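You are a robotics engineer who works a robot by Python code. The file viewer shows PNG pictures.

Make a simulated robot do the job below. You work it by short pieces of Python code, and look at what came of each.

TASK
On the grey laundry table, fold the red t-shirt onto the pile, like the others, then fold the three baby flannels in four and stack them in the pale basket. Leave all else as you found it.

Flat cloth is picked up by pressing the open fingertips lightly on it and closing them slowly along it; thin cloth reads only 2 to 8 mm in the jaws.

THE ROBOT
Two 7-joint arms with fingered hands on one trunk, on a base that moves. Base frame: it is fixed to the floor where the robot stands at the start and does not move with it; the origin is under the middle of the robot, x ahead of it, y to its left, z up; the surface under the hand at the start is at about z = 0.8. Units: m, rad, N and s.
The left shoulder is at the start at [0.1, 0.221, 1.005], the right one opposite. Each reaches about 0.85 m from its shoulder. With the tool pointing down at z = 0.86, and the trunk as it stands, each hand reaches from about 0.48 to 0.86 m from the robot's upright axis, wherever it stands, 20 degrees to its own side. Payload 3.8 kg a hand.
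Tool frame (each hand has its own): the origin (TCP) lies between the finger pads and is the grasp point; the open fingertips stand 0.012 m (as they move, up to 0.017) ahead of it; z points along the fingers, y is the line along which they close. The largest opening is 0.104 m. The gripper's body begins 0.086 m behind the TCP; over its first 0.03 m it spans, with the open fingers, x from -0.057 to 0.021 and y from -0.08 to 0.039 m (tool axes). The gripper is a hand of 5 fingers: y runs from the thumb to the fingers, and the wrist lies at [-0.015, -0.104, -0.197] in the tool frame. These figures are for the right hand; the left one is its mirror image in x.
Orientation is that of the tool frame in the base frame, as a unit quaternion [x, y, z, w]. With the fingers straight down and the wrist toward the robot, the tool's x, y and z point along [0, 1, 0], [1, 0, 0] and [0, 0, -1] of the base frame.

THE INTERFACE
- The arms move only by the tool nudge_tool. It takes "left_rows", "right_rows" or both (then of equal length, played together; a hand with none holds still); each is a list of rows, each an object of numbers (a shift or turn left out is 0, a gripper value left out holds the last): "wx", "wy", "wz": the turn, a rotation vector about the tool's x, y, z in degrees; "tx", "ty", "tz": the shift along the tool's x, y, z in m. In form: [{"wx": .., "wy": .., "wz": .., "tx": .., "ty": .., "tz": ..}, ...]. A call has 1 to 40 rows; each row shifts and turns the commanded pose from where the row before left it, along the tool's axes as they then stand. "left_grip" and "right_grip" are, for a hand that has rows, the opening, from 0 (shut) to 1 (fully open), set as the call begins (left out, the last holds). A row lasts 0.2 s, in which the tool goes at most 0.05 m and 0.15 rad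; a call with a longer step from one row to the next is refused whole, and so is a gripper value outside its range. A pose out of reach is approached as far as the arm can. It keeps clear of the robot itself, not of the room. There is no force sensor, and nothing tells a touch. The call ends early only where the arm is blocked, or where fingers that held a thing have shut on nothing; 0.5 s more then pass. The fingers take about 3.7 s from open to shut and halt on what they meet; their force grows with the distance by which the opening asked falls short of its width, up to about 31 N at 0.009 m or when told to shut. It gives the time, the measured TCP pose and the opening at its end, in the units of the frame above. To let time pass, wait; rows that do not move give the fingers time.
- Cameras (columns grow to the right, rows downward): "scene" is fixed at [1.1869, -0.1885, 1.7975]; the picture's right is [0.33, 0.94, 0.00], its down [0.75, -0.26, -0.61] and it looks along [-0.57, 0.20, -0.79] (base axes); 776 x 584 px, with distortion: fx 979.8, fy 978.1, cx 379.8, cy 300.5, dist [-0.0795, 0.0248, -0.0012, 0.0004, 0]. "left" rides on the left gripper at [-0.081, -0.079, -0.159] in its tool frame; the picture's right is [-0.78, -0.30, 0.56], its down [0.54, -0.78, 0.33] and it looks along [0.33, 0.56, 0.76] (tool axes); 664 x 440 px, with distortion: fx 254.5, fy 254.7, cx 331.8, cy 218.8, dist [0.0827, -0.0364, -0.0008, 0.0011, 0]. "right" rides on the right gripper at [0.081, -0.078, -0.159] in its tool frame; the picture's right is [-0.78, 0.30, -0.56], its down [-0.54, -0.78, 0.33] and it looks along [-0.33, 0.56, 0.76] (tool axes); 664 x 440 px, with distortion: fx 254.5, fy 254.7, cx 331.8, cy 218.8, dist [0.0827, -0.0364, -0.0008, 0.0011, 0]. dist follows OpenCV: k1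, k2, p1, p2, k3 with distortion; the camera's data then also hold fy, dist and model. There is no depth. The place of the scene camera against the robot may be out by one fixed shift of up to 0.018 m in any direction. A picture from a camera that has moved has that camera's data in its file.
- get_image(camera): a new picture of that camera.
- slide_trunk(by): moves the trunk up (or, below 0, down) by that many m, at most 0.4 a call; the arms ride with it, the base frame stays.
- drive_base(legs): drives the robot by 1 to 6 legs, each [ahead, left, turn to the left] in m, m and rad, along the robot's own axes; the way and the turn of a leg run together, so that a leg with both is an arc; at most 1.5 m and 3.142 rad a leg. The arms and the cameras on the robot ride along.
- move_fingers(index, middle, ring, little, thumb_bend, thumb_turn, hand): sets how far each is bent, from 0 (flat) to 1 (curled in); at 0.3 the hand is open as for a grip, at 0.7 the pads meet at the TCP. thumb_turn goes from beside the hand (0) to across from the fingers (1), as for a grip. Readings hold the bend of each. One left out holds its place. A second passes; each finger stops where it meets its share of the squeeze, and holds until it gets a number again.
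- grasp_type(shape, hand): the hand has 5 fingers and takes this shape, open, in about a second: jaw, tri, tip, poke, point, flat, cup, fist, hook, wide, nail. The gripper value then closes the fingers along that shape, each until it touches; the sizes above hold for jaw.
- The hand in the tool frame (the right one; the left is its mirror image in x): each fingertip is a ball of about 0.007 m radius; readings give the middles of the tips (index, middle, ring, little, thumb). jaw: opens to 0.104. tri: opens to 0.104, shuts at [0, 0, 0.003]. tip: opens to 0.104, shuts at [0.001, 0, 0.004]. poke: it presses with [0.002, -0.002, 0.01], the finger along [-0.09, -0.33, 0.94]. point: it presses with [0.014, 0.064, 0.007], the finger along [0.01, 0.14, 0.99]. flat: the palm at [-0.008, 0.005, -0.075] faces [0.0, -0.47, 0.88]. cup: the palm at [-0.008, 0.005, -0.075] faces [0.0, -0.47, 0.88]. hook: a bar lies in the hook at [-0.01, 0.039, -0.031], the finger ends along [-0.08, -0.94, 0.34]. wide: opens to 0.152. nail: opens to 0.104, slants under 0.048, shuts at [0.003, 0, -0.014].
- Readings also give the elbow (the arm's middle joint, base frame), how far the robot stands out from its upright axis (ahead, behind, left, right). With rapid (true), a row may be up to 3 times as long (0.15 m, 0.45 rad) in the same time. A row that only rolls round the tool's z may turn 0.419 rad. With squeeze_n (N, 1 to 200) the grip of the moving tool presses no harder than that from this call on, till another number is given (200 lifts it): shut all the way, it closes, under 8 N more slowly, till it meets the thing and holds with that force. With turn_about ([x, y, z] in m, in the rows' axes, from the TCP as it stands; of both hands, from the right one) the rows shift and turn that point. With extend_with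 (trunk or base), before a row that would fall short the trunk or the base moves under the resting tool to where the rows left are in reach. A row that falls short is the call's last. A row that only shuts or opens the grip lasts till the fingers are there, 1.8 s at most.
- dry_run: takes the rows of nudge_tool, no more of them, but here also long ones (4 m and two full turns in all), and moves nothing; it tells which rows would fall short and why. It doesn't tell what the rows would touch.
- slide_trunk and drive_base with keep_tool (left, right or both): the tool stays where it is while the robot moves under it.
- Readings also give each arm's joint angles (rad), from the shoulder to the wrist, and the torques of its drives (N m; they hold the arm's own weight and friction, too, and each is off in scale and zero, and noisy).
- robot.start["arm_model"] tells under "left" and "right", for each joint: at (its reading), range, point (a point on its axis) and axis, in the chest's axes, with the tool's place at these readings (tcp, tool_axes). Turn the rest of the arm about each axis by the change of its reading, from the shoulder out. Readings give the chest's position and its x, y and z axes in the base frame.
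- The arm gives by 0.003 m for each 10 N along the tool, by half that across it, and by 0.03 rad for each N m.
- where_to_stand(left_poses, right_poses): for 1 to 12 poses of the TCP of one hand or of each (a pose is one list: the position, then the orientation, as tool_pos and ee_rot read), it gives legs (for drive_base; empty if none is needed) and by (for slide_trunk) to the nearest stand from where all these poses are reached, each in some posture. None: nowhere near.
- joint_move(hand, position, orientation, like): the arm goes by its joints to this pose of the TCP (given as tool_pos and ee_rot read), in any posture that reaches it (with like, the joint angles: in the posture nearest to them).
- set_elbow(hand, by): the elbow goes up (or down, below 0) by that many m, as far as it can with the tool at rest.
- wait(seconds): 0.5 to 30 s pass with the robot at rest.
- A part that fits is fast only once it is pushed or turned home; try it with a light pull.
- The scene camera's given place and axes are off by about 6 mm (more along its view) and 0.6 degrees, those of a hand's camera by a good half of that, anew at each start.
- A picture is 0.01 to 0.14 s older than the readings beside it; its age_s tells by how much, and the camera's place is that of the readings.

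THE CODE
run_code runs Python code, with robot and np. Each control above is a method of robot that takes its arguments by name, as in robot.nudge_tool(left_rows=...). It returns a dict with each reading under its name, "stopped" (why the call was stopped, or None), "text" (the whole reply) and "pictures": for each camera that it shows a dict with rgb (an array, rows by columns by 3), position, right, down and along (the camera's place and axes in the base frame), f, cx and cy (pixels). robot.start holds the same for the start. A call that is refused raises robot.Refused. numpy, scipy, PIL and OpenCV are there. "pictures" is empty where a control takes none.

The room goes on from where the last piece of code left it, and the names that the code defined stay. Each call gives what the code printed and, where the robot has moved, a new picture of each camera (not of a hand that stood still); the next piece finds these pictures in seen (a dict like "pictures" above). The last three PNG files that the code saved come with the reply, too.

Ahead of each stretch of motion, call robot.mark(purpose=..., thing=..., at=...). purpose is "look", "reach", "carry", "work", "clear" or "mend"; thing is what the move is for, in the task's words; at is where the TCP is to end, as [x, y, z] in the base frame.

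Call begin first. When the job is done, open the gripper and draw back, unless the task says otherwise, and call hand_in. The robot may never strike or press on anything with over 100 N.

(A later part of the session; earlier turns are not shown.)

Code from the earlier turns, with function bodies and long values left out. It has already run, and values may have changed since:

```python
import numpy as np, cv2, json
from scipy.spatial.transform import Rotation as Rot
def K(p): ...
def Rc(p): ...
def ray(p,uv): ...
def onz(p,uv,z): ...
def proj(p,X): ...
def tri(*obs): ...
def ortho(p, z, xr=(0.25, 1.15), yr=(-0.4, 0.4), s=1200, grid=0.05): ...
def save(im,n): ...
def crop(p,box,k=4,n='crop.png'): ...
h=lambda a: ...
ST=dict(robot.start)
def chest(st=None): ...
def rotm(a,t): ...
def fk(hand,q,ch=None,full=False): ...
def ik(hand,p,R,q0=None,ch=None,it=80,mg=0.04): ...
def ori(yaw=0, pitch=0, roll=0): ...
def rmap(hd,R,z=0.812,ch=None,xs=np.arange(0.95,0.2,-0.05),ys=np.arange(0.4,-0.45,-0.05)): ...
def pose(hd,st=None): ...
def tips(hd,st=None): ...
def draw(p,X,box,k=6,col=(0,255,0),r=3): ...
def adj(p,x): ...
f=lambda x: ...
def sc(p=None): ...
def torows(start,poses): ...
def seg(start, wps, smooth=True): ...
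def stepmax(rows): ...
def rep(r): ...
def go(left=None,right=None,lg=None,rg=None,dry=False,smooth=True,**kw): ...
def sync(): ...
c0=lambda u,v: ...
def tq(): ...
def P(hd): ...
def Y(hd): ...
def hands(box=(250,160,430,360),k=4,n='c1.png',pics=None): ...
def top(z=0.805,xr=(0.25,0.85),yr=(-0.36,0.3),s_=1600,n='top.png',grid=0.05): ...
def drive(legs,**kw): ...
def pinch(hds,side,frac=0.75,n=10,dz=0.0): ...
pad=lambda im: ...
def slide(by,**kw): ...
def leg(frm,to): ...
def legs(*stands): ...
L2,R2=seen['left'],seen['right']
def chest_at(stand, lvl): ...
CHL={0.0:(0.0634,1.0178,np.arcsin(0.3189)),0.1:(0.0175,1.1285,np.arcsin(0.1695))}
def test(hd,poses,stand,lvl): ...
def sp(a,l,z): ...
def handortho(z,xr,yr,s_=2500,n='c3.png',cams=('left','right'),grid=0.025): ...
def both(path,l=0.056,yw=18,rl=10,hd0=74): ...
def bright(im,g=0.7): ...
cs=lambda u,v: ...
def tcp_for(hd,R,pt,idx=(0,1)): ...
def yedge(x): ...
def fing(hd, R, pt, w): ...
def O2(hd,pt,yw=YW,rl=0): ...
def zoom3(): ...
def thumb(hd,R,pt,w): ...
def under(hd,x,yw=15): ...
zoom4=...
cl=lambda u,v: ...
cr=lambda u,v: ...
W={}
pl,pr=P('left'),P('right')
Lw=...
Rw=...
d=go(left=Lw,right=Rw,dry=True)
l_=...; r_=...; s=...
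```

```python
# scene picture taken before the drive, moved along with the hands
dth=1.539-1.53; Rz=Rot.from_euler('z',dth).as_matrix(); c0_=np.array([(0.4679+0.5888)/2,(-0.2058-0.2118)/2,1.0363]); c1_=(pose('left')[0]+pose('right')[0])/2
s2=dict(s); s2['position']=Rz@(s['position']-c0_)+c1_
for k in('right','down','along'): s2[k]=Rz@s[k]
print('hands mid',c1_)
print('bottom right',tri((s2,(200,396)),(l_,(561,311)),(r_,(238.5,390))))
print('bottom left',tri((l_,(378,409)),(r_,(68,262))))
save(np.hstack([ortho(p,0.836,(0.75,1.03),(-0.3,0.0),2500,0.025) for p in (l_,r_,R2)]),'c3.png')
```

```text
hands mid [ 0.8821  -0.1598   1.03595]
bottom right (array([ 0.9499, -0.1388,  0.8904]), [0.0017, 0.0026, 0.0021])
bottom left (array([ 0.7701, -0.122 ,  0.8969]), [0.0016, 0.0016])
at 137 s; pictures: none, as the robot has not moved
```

View /workdir/runs/start0/c3.png

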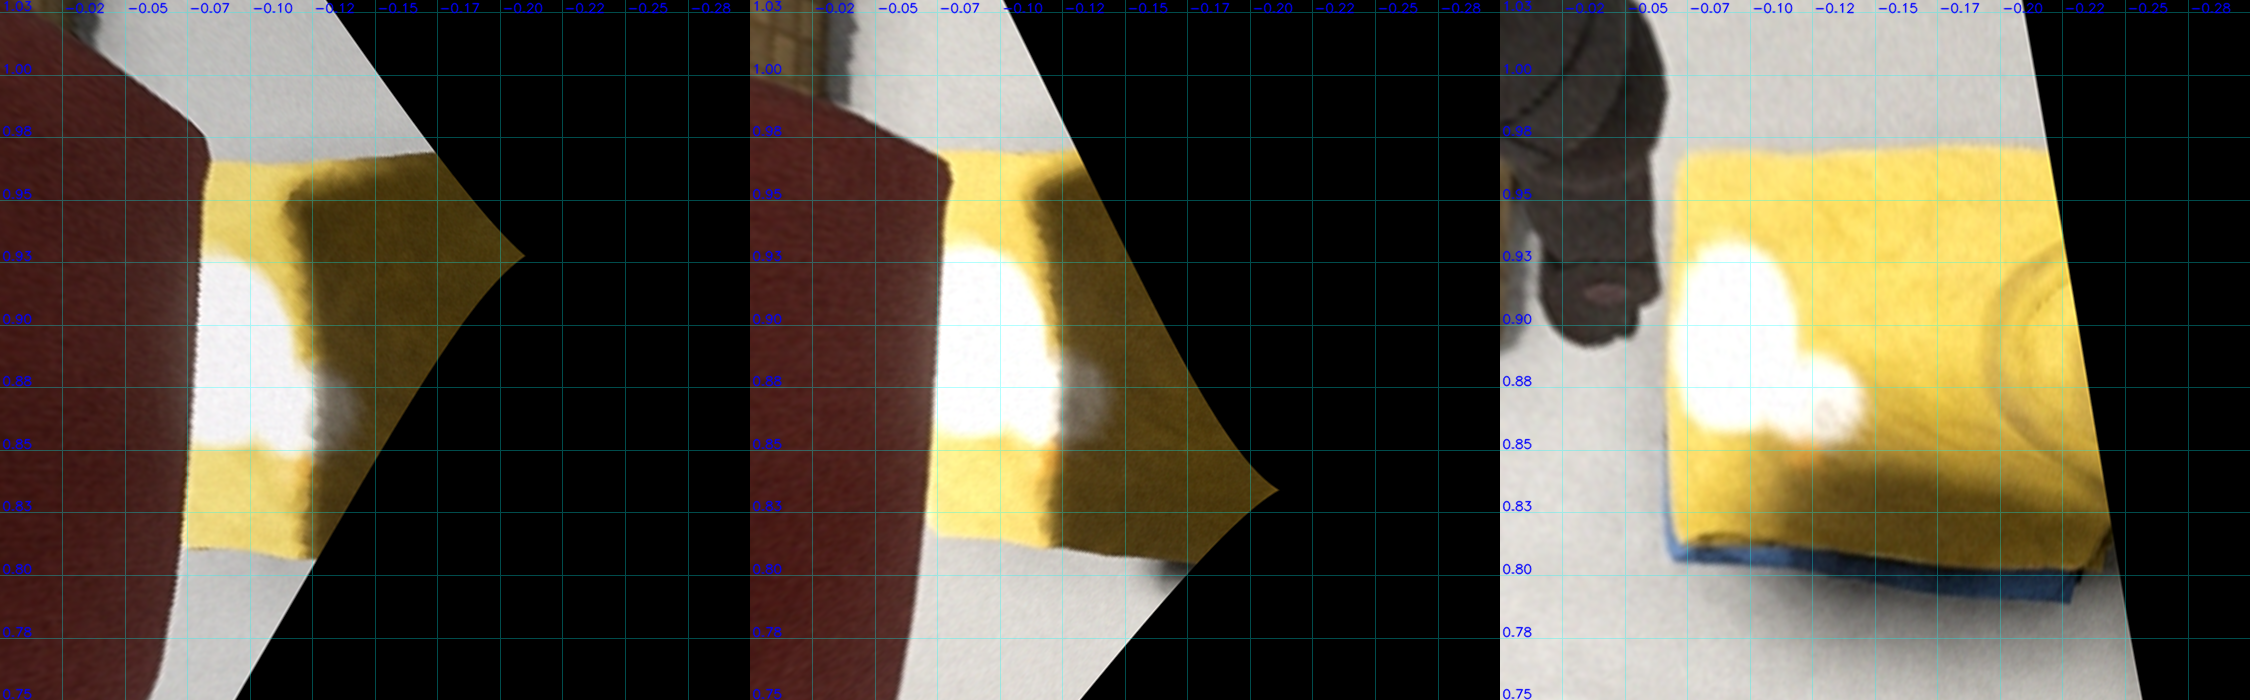

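```python
def pair(path,half=0.0602,yw=15):
    Lw=[];Rw=[]
    for x,y,z,hd_,pt,n in path:
        u=np.array([np.sin(np.radians(hd_)),-np.cos(np.radians(hd_)),0]); c=np.array([x,y,z])
        Lw.append((c-half*u,ori(hd_-yw,pt),n)); Rw.append((c+half*u,ori(hd_+yw,pt),n))
    return dict(left=Lw,right=Rw)
w=pair([(0.906,-0.12,1.005,88,48,4),(0.908,-0.117,0.98,88,48,3),(0.902,-0.16,0.945,86,50,4)])
d=go(**w,dry=True)
if 'every row is in reach' in d['text']:
    r=go(**w)
    l_=robot.get_image(camera='left')['pictures']['left']; r_=robot.get_image(camera='right')['pictures']['right']
    save(np.hstack([ortho(p,0.836,(0.75,1.03),(-0.3,0.0),2500,0.025) for p in (l_,r_)]),'c4.png')
```

```text
{'left_rows': array([0.018, 0.012]), 'right_rows': array([0.02 , 0.012])}
every row is in reach
left fingertips at the last pose, as now bent (base frame): [[0.852, -0.148, 0.948], [0.839, -0.146, 0.947], [0.816, -0.146, 0.945], [0.8, -0.149, 0.955], [0.844, -0.16, 0.936]]
right fingertips at the last pose, as now bent (base frame): [[0.956, -0.159, 0.945], [0.967, -0.155, 0.946], [0.99, -0.158, 0.945], [1.006, -0.163, 0.954], [0.963, -0.169, 0.932]]
t 143.2 stopped None base [0.8189, -0.7117, 1.539]
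  left [ 0.8423 -0.1559  0.945 ] dev mm [ 0.4 -0.1  0. ] deg [-0.1  0.2  0.4] w 0.0 [0.66, 0.7, 0.72, 0.72, 0.68, 1.0]
  right [ 0.9631 -0.1639  0.9448] dev mm [ 1.   0.3 -0.2] deg [-0.2 -0.2  0. ] w 0.0 [0.69, 0.7, 0.72, 0.72, 0.69, 1.0]
at 144 s; pictures: scene, right, left, c4.png
```

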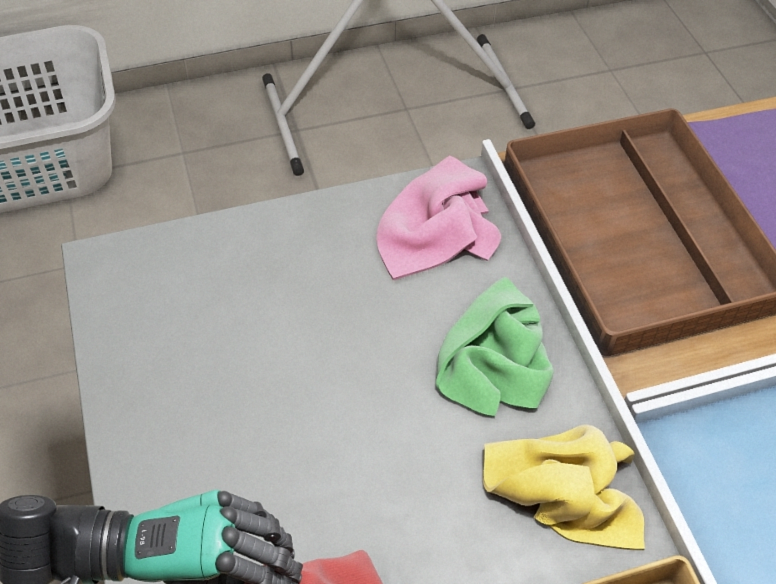

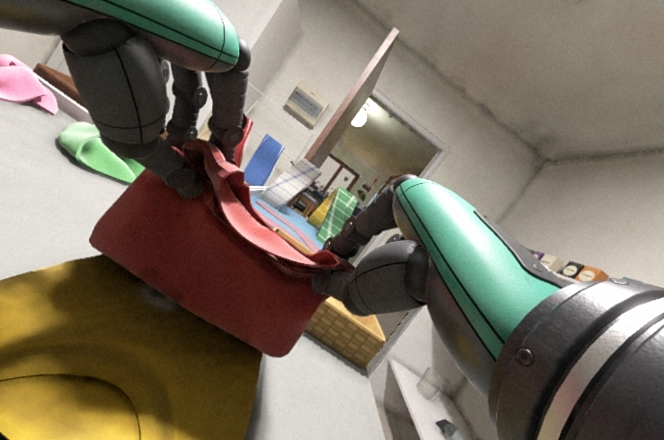

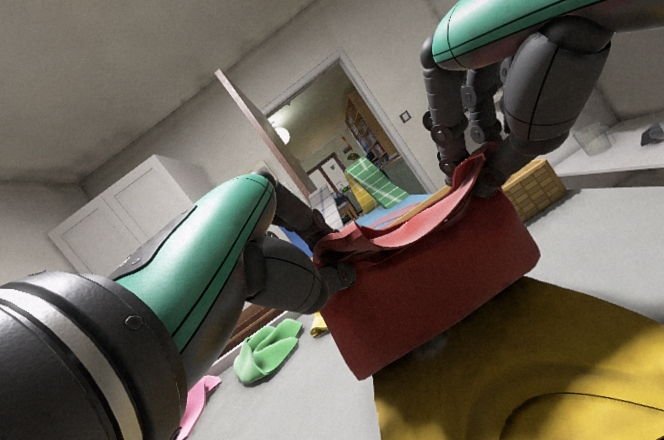

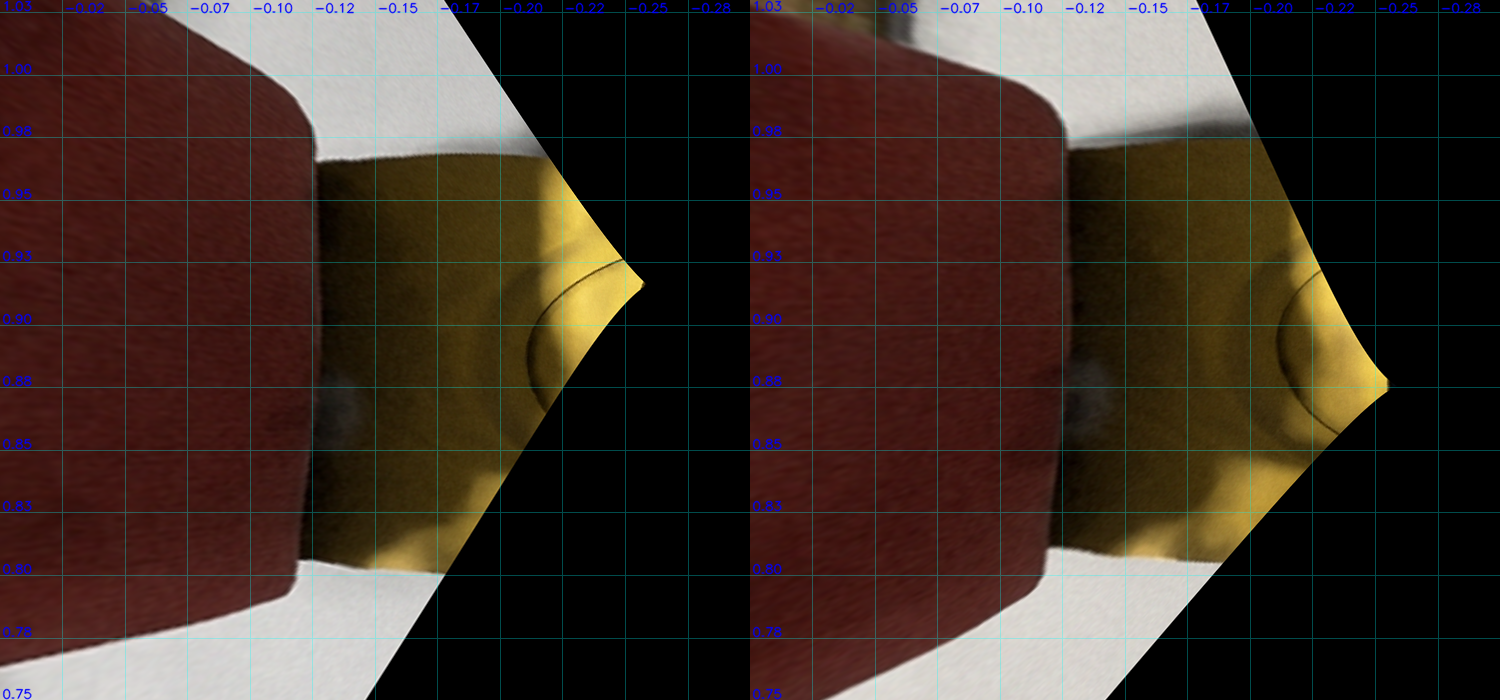

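```python
w=pair([(0.895,-0.20,0.903,84.5,53,3),(0.890,-0.222,0.868,83.5,56,3),(0.889,-0.228,0.852,83,58,2)])
d=go(**w,dry=True)
if 'every row is in reach' in d['text']:
    r=go(**w); tq()
    zoom4(); s=sc(); crop(s,(200,500,450,584),5,'c2.png'); print(onz(s,[(372,562)],0.855))
```

```text
{'left_rows': array([0.021, 0.02 ]), 'right_rows': array([0.022, 0.02 ])}
every row is in reach
left fingertips at the last pose, as now bent (base frame): [[0.84, -0.214, 0.856], [0.827, -0.211, 0.855], [0.804, -0.21, 0.852], [0.787, -0.213, 0.861], [0.832, -0.224, 0.842]]
right fingertips at the last pose, as now bent (base frame): [[0.943, -0.229, 0.852], [0.954, -0.227, 0.854], [0.977, -0.231, 0.852], [0.992, -0.238, 0.86], [0.949, -0.238, 0.839]]
t 146.0 stopped None base [0.8189, -0.7118, 1.539]
  left [ 0.829  -0.2217  0.8555] dev mm [-0.2 -1.   3.5] deg [0.3 0.  0.4] w 0.0 [0.65, 0.69, 0.72, 0.72, 0.68, 1.0]
  right [ 0.9486 -0.2366  0.856 ] dev mm [-0.2 -1.3  4. ] deg [0.5 0.3 0. ] w 0.0 [0.67, 0.69, 0.72, 0.72, 0.7, 1.0]
    left [2.91, -0.51, 0.49, 4.85, -0.01, 0.08, -0.01] tipz [0.8518 0.8506 0.849  0.8563 0.8389]
    right [-0.25, -0.36, -0.64, 3.47, -0.05, -0.3, -0.18] tipz [0.85   0.8524 0.8486 0.8568 0.8372]
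[[ 0.82243811 -0.06923809  0.855     ]]
at 148 s; pictures: scene, right, left, c1.png, c2.png
```

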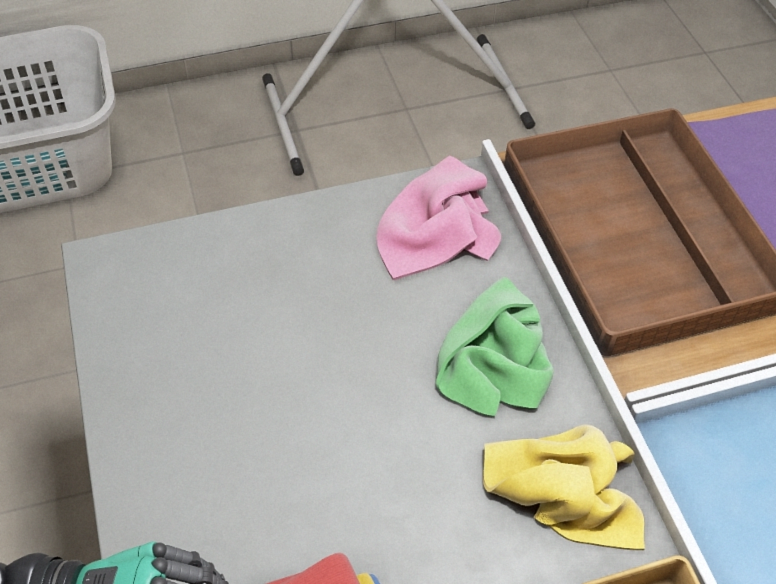

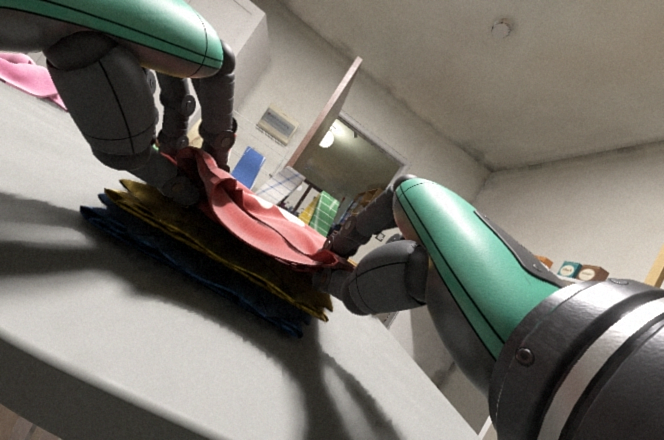

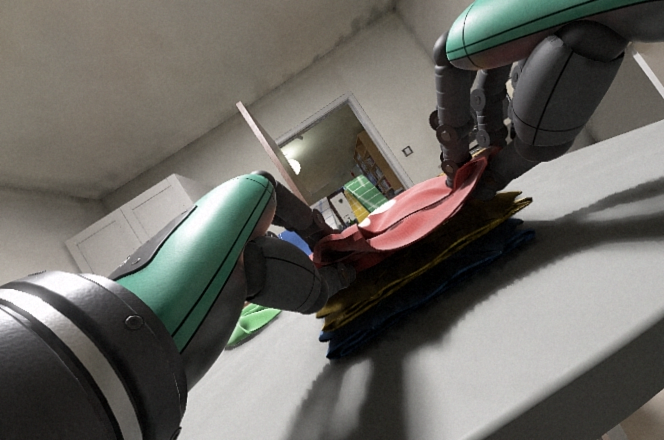

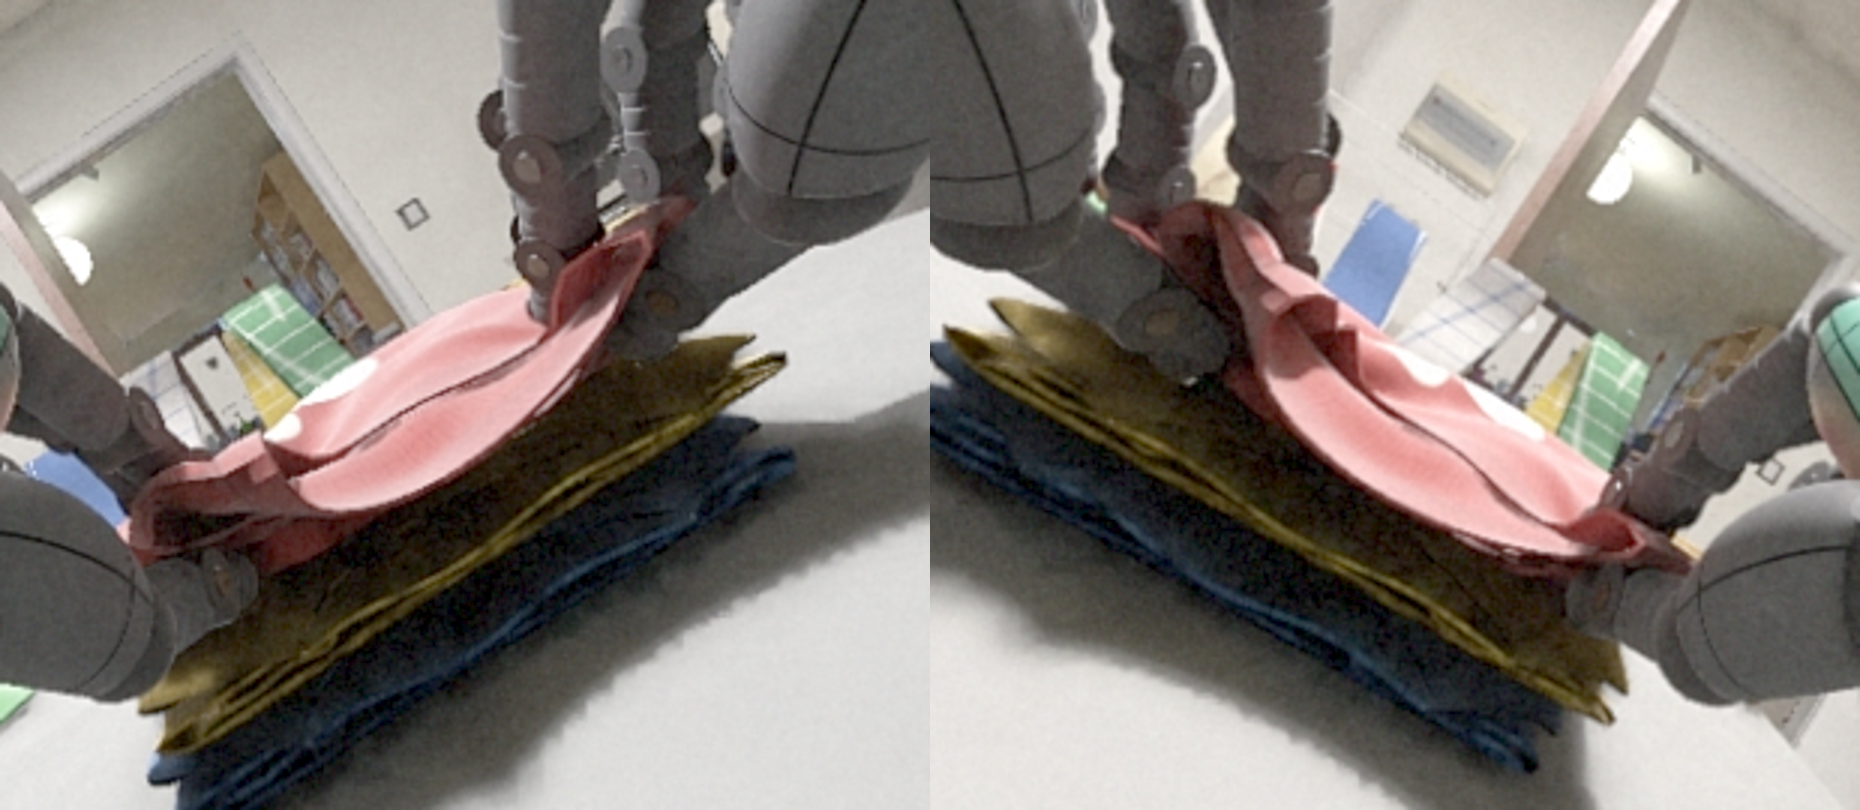

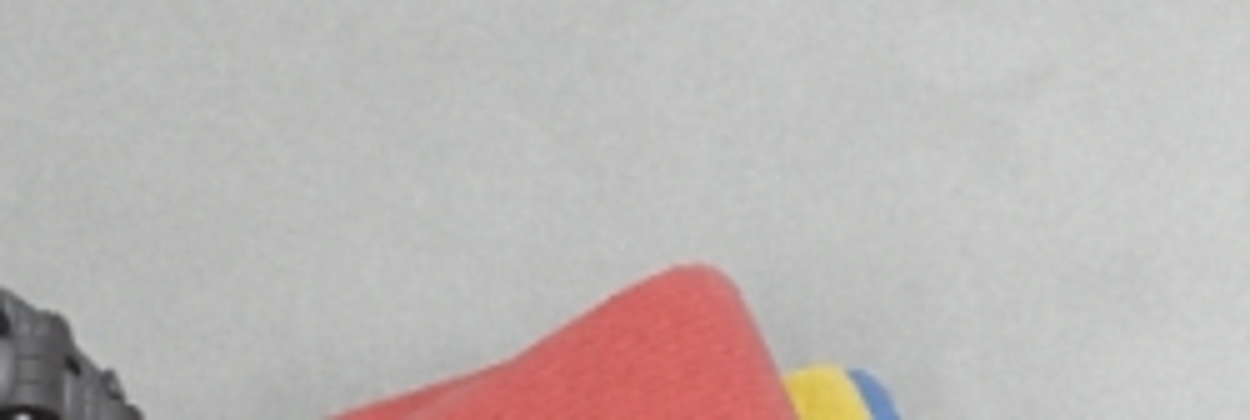

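```python
robot.mark(purpose='clear',thing='red t-shirt',at=[0.80,-0.24,1.0])
W={}
for hd in('left','right'):
    p=P(hd)+[0,0,0.007]+0.014*Y(hd); back=np.array([-0.09,-0.996,0])+(np.array([-0.1,0,0]) if hd=='left' else np.array([0.1,0,0]))
    W[hd]=[(p,None,5),(p+0.03*back+[0,0,0.001],None,3),(p+0.07*back+[0,0,0.002],None,3)]
d=go(**W,dry=True,smooth=False)
if 'every row is in reach' in d['text']:
    r=go(**W,lg=0.028/0.104,rg=0.028/0.104,smooth=False)
    zoom4()
    Lw=[([0.80,-0.275,0.93],ori(75,45),3),([0.74,-0.2,1.02],ori(80,15),6),([0.69,-0.13,1.05],ori(85,0),4)]
    Rw=[([0.965,-0.29,0.93],ori(98,45),3),([0.985,-0.22,1.02],ori(92,15),6),([1.0,-0.16,1.05],ori(88,0),4)]
    d=go(left=Lw,right=Rw,dry=True)
    if 'every row is in reach' in d['text']:
        r=go(left=Lw,right=Rw)
        l_=robot.get_image(camera='left')['pictures']['left']; r_=robot.get_image(camera='right')['pictures']['right']
        save(np.hstack([ortho(p,0.85,(0.75,1.03),(-0.33,0.0),2500,0.025) for p in (l_,r_)]),'c4.png')
```

```text
{'left_rows': array([0.014, 0.   ]), 'right_rows': array([0.013, 0.   ])}
every row is in reach
left fingertips at the last pose, as now bent (base frame): [[0.829, -0.277, 0.877], [0.817, -0.274, 0.876], [0.794, -0.272, 0.873], [0.777, -0.276, 0.881], [0.821, -0.287, 0.863]]
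right fingertips at the last pose, as now bent (base frame): [[0.941, -0.291, 0.874], [0.954, -0.289, 0.875], [0.977, -0.293, 0.872], [0.992, -0.3, 0.88], [0.949, -0.3, 0.861]]
t 151.2 stopped None base [0.8189, -0.7117, 1.539]
  left [ 0.8199 -0.2835  0.8732] dev mm [1.2 0.  0.3] deg [ 0.2  0.1 -0.2] w 0.0293 [0.59, 0.59, 0.59, 0.59, 0.58, 1.0]
  right [ 0.9493 -0.2976  0.8726] dev mm [ 0.9  0.1 -0.3] deg [-0.1  0.2  0.2] w 0.0295 [0.59, 0.59, 0.59, 0.6, 0.59, 1.0]
{'left_rows': array([0.024, 0.088]), 'right_rows': array([0.021, 0.089])}
right hand would fall short: row 4, 5, 6, 7, 8, 9, 10 (row 4: joint 4 at its end (1 is at the shoulder); short by 0.012 m and 0.052 rad; another posture of the arm reaches the last pose; with extend_with the robot looks for a place from which the rows are in reach)
left fingertips at the last pose, as now bent (base frame): [[0.699, -0.109, 1.046], [0.682, -0.108, 1.046], [0.666, -0.105, 1.05], [0.65, -0.103, 1.062], [0.689, -0.151, 1.047]]
right fingertips at the last pose, as now bent (base frame): [[0.996, -0.138, 1.046], [1.013, -0.139, 1.046], [1.03, -0.138, 1.05], [1.045, -0.138, 1.062], [1.0, -0.181, 1.047]]
at 151 s; pictures: scene, right, left, c1.png
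```

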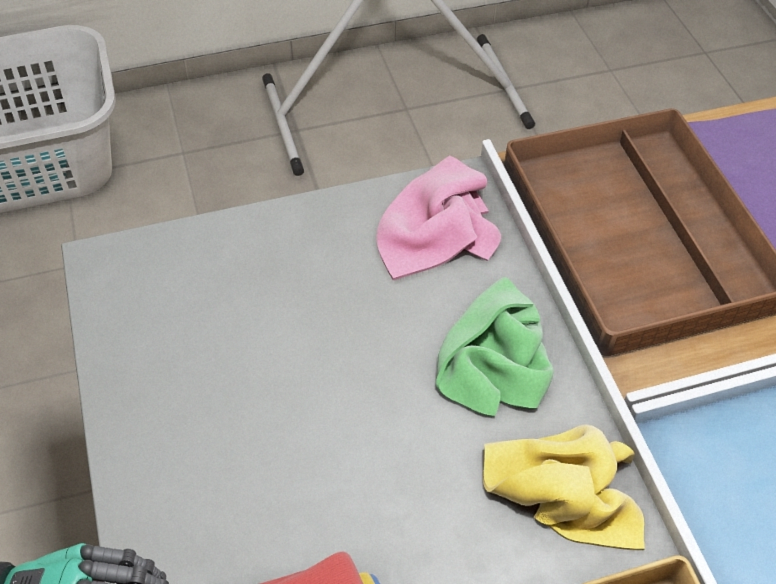

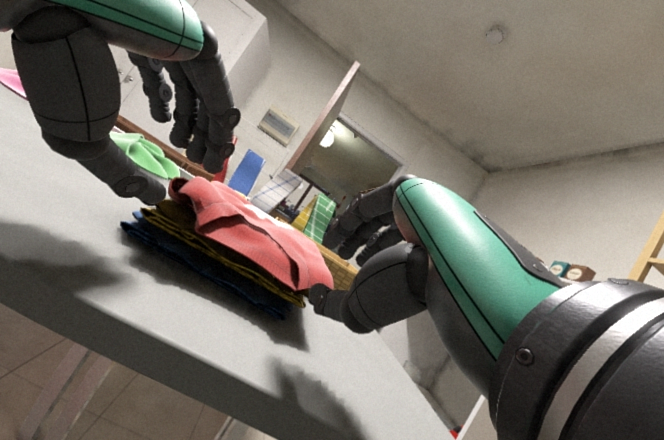

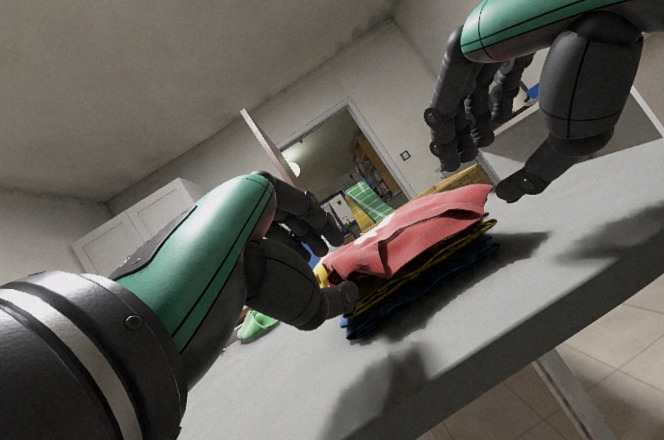

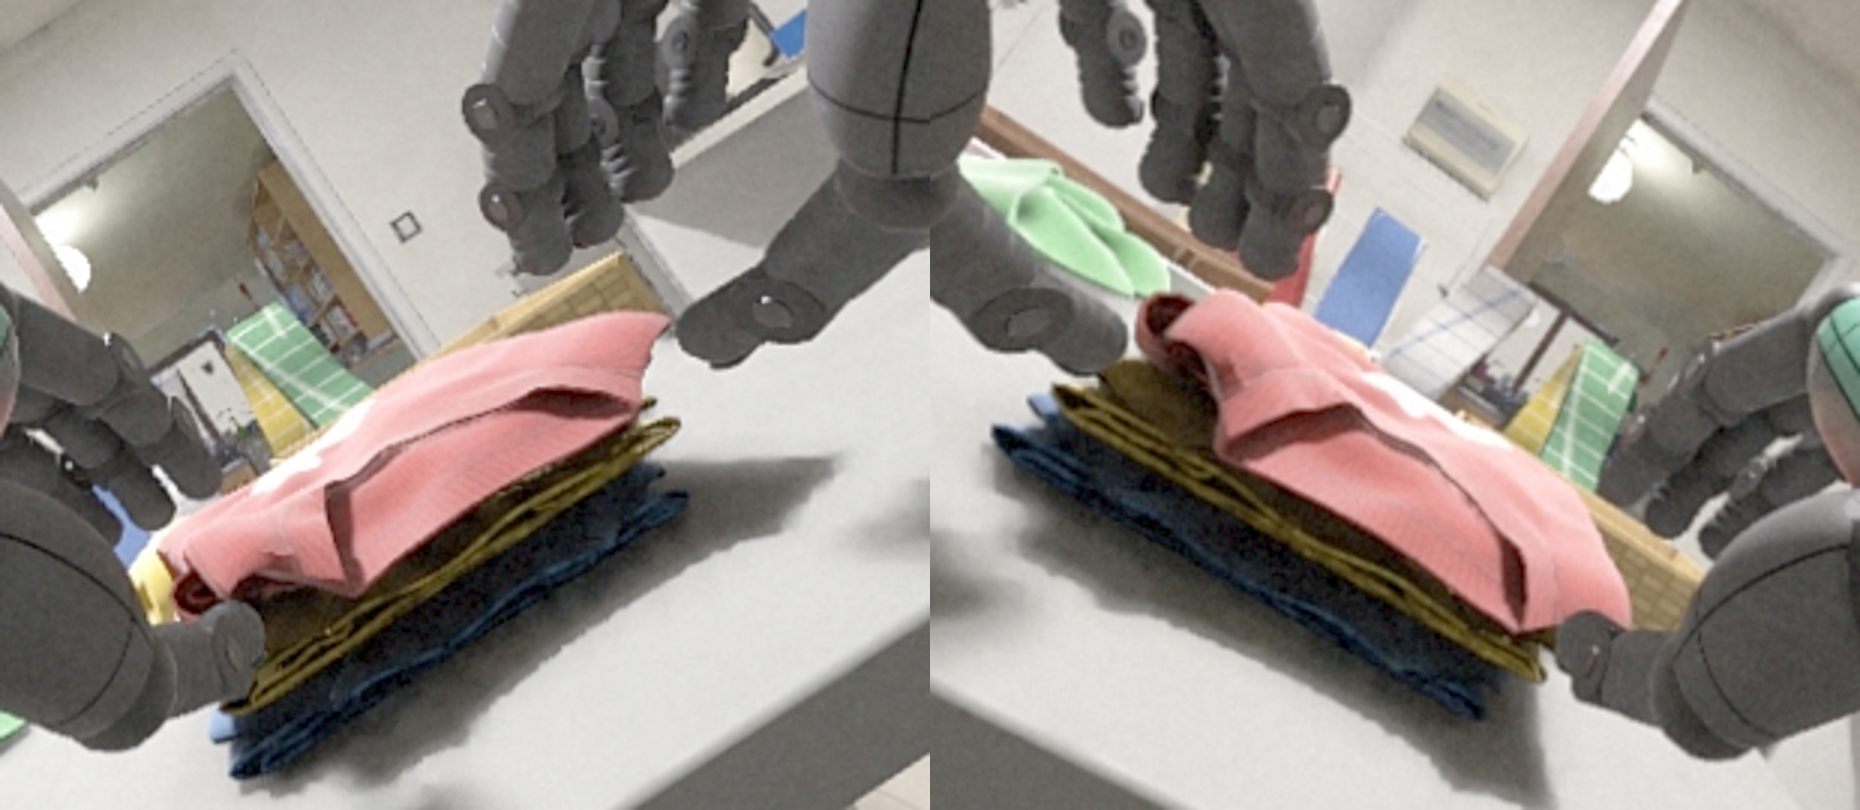

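```python
import inspect
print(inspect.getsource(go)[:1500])
s=sc(); save(s['rgb'],'s.png')
top(0.805,(0.22,0.95),(-0.05,0.32),1700)
l_=robot.get_image(camera='left')['pictures']['left']; r_=robot.get_image(camera='right')['pictures']['right']
save(np.hstack([l_['rgb'],r_['rgb']]),'c1.png')
print({k:v for k,v in ST.items() if k not in('text','pictures')})
print(CHL)
```

```text
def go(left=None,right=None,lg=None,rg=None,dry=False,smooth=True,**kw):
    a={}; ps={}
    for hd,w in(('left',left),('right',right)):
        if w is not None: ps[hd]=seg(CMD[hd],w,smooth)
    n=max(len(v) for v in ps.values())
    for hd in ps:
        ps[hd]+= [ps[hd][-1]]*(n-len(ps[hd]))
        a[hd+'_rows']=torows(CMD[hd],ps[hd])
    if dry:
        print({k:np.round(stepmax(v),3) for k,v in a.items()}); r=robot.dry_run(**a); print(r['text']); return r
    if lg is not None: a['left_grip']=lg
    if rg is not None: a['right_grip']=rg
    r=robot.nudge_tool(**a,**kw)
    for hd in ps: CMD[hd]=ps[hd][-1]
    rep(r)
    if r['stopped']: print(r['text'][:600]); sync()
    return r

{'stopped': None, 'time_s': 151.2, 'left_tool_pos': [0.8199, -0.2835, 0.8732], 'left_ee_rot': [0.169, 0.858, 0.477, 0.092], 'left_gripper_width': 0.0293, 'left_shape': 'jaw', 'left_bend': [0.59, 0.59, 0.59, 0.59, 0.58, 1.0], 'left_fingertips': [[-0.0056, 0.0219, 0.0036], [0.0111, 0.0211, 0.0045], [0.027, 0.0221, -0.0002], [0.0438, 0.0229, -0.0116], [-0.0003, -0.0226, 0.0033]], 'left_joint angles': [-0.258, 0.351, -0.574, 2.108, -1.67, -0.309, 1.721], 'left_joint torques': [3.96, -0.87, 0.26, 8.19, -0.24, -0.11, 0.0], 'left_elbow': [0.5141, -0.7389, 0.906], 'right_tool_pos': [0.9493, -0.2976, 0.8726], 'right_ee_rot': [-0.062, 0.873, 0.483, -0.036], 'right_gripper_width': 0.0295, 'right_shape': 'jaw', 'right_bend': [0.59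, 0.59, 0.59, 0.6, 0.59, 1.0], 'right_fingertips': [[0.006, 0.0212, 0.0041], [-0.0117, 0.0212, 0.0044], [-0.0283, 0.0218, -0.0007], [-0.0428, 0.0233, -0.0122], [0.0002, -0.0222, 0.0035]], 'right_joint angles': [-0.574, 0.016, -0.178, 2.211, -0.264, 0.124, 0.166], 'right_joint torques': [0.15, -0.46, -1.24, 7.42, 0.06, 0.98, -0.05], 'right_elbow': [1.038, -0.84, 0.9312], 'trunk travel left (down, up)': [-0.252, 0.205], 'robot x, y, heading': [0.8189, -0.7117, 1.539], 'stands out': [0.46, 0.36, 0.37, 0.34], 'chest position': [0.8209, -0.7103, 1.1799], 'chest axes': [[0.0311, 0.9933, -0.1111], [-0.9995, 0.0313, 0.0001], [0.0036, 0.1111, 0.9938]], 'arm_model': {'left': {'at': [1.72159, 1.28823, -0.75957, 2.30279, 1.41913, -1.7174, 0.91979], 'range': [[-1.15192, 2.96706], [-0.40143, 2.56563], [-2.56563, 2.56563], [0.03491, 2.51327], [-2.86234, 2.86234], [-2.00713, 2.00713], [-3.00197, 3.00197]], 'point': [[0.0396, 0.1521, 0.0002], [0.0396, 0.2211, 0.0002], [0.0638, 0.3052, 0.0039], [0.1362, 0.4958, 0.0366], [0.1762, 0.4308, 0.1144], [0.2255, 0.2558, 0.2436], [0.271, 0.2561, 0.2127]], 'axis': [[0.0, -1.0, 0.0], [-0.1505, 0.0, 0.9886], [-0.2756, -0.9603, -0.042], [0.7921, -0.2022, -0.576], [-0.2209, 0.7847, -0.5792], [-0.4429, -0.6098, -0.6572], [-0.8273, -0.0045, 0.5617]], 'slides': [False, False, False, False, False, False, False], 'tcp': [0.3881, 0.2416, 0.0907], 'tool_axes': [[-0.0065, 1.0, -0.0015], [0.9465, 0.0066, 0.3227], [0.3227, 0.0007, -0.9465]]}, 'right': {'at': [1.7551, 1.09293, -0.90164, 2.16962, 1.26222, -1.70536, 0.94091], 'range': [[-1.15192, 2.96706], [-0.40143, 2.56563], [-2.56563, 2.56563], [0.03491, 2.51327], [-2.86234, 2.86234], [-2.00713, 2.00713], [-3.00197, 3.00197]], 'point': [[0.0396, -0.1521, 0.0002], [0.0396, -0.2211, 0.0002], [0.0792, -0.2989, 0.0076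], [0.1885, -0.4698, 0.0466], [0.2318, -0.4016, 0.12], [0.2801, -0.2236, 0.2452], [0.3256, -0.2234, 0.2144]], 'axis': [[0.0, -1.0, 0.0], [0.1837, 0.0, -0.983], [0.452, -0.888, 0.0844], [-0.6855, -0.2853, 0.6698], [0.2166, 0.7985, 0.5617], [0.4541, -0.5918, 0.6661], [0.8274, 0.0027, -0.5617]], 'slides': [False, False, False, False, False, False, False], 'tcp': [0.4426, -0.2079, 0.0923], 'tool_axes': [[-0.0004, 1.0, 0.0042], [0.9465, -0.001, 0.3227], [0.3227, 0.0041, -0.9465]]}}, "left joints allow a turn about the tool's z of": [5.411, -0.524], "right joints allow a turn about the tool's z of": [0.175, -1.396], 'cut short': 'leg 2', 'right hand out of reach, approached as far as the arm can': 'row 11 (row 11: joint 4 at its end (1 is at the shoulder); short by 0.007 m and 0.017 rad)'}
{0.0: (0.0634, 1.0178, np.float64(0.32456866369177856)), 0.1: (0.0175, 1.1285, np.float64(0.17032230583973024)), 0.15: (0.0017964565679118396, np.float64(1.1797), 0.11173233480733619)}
at 151 s; pictures: s.png, top.png, c1.png
```

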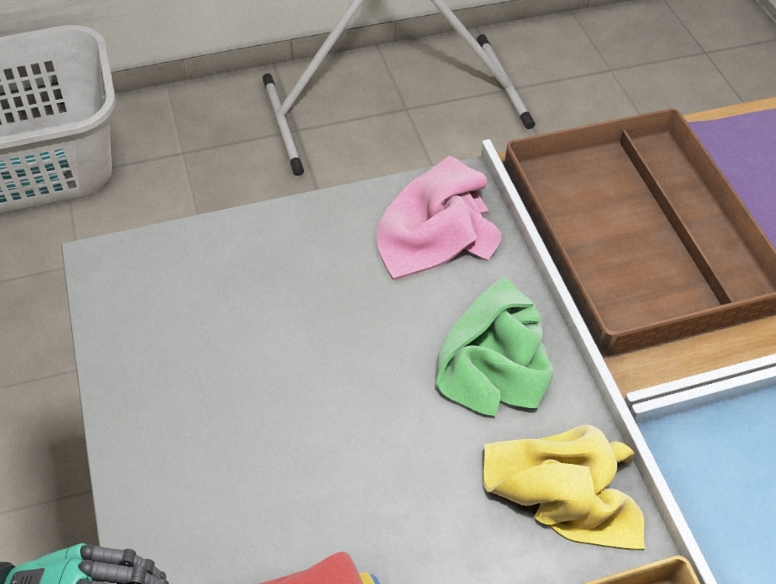

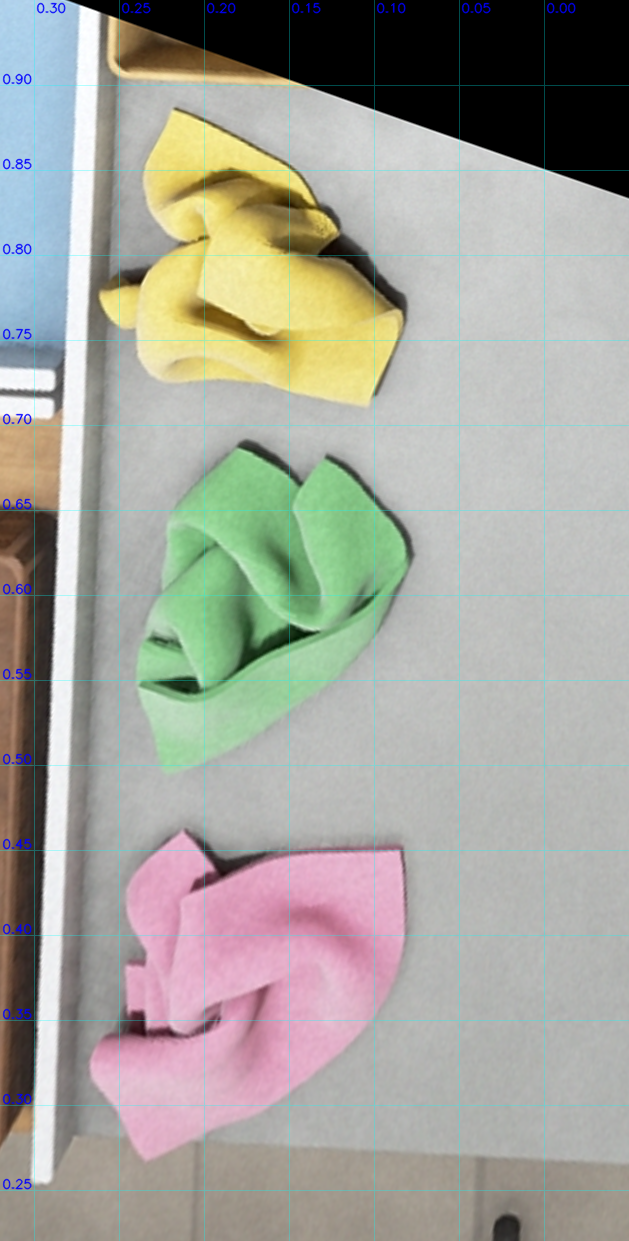

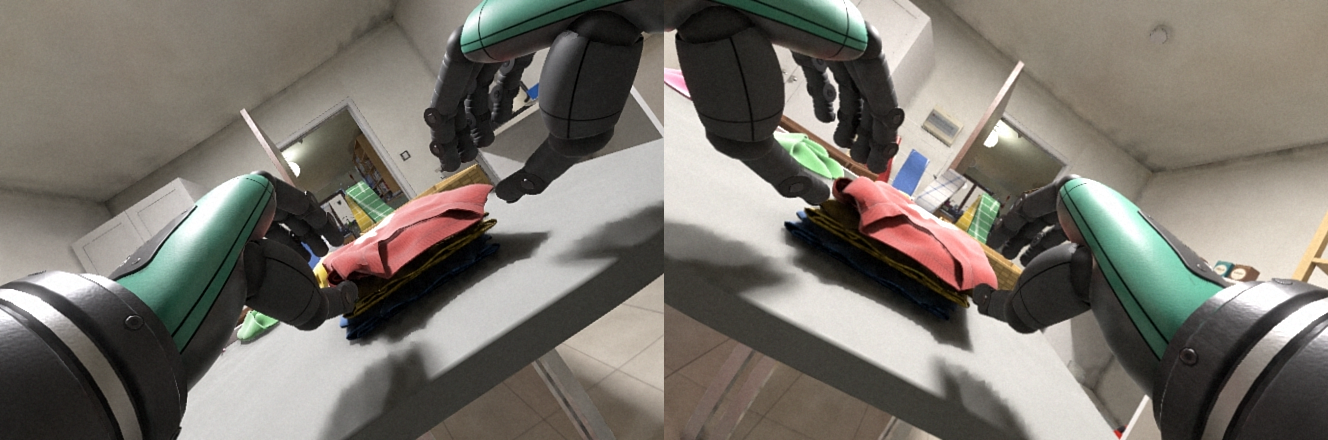

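```python
ims=[robot.get_image(camera='scene')['pictures']['scene'] for _ in range(6)]
s=sc(ims[0]); s=dict(s); s['rgb']=np.mean([i['rgb'].astype(float) for i in ims],0).round().astype(np.uint8)
S0=s
def enh(im):
    im=im.astype(np.float32); b=cv2.GaussianBlur(im,(0,0),8); return np.clip(im+1.0*(im-b),0,255).astype(np.uint8)
save(enh(crop(s,(365,145,515,290),7,None)),'c1.png')
save(enh(crop(s,(425,270,565,425),7,None)),'c2.png')
save(enh(crop(s,(475,415,660,560),6,None)),'c3.png')
```

```text
at 151 s; pictures: c1.png, c2.png, c3.png
```

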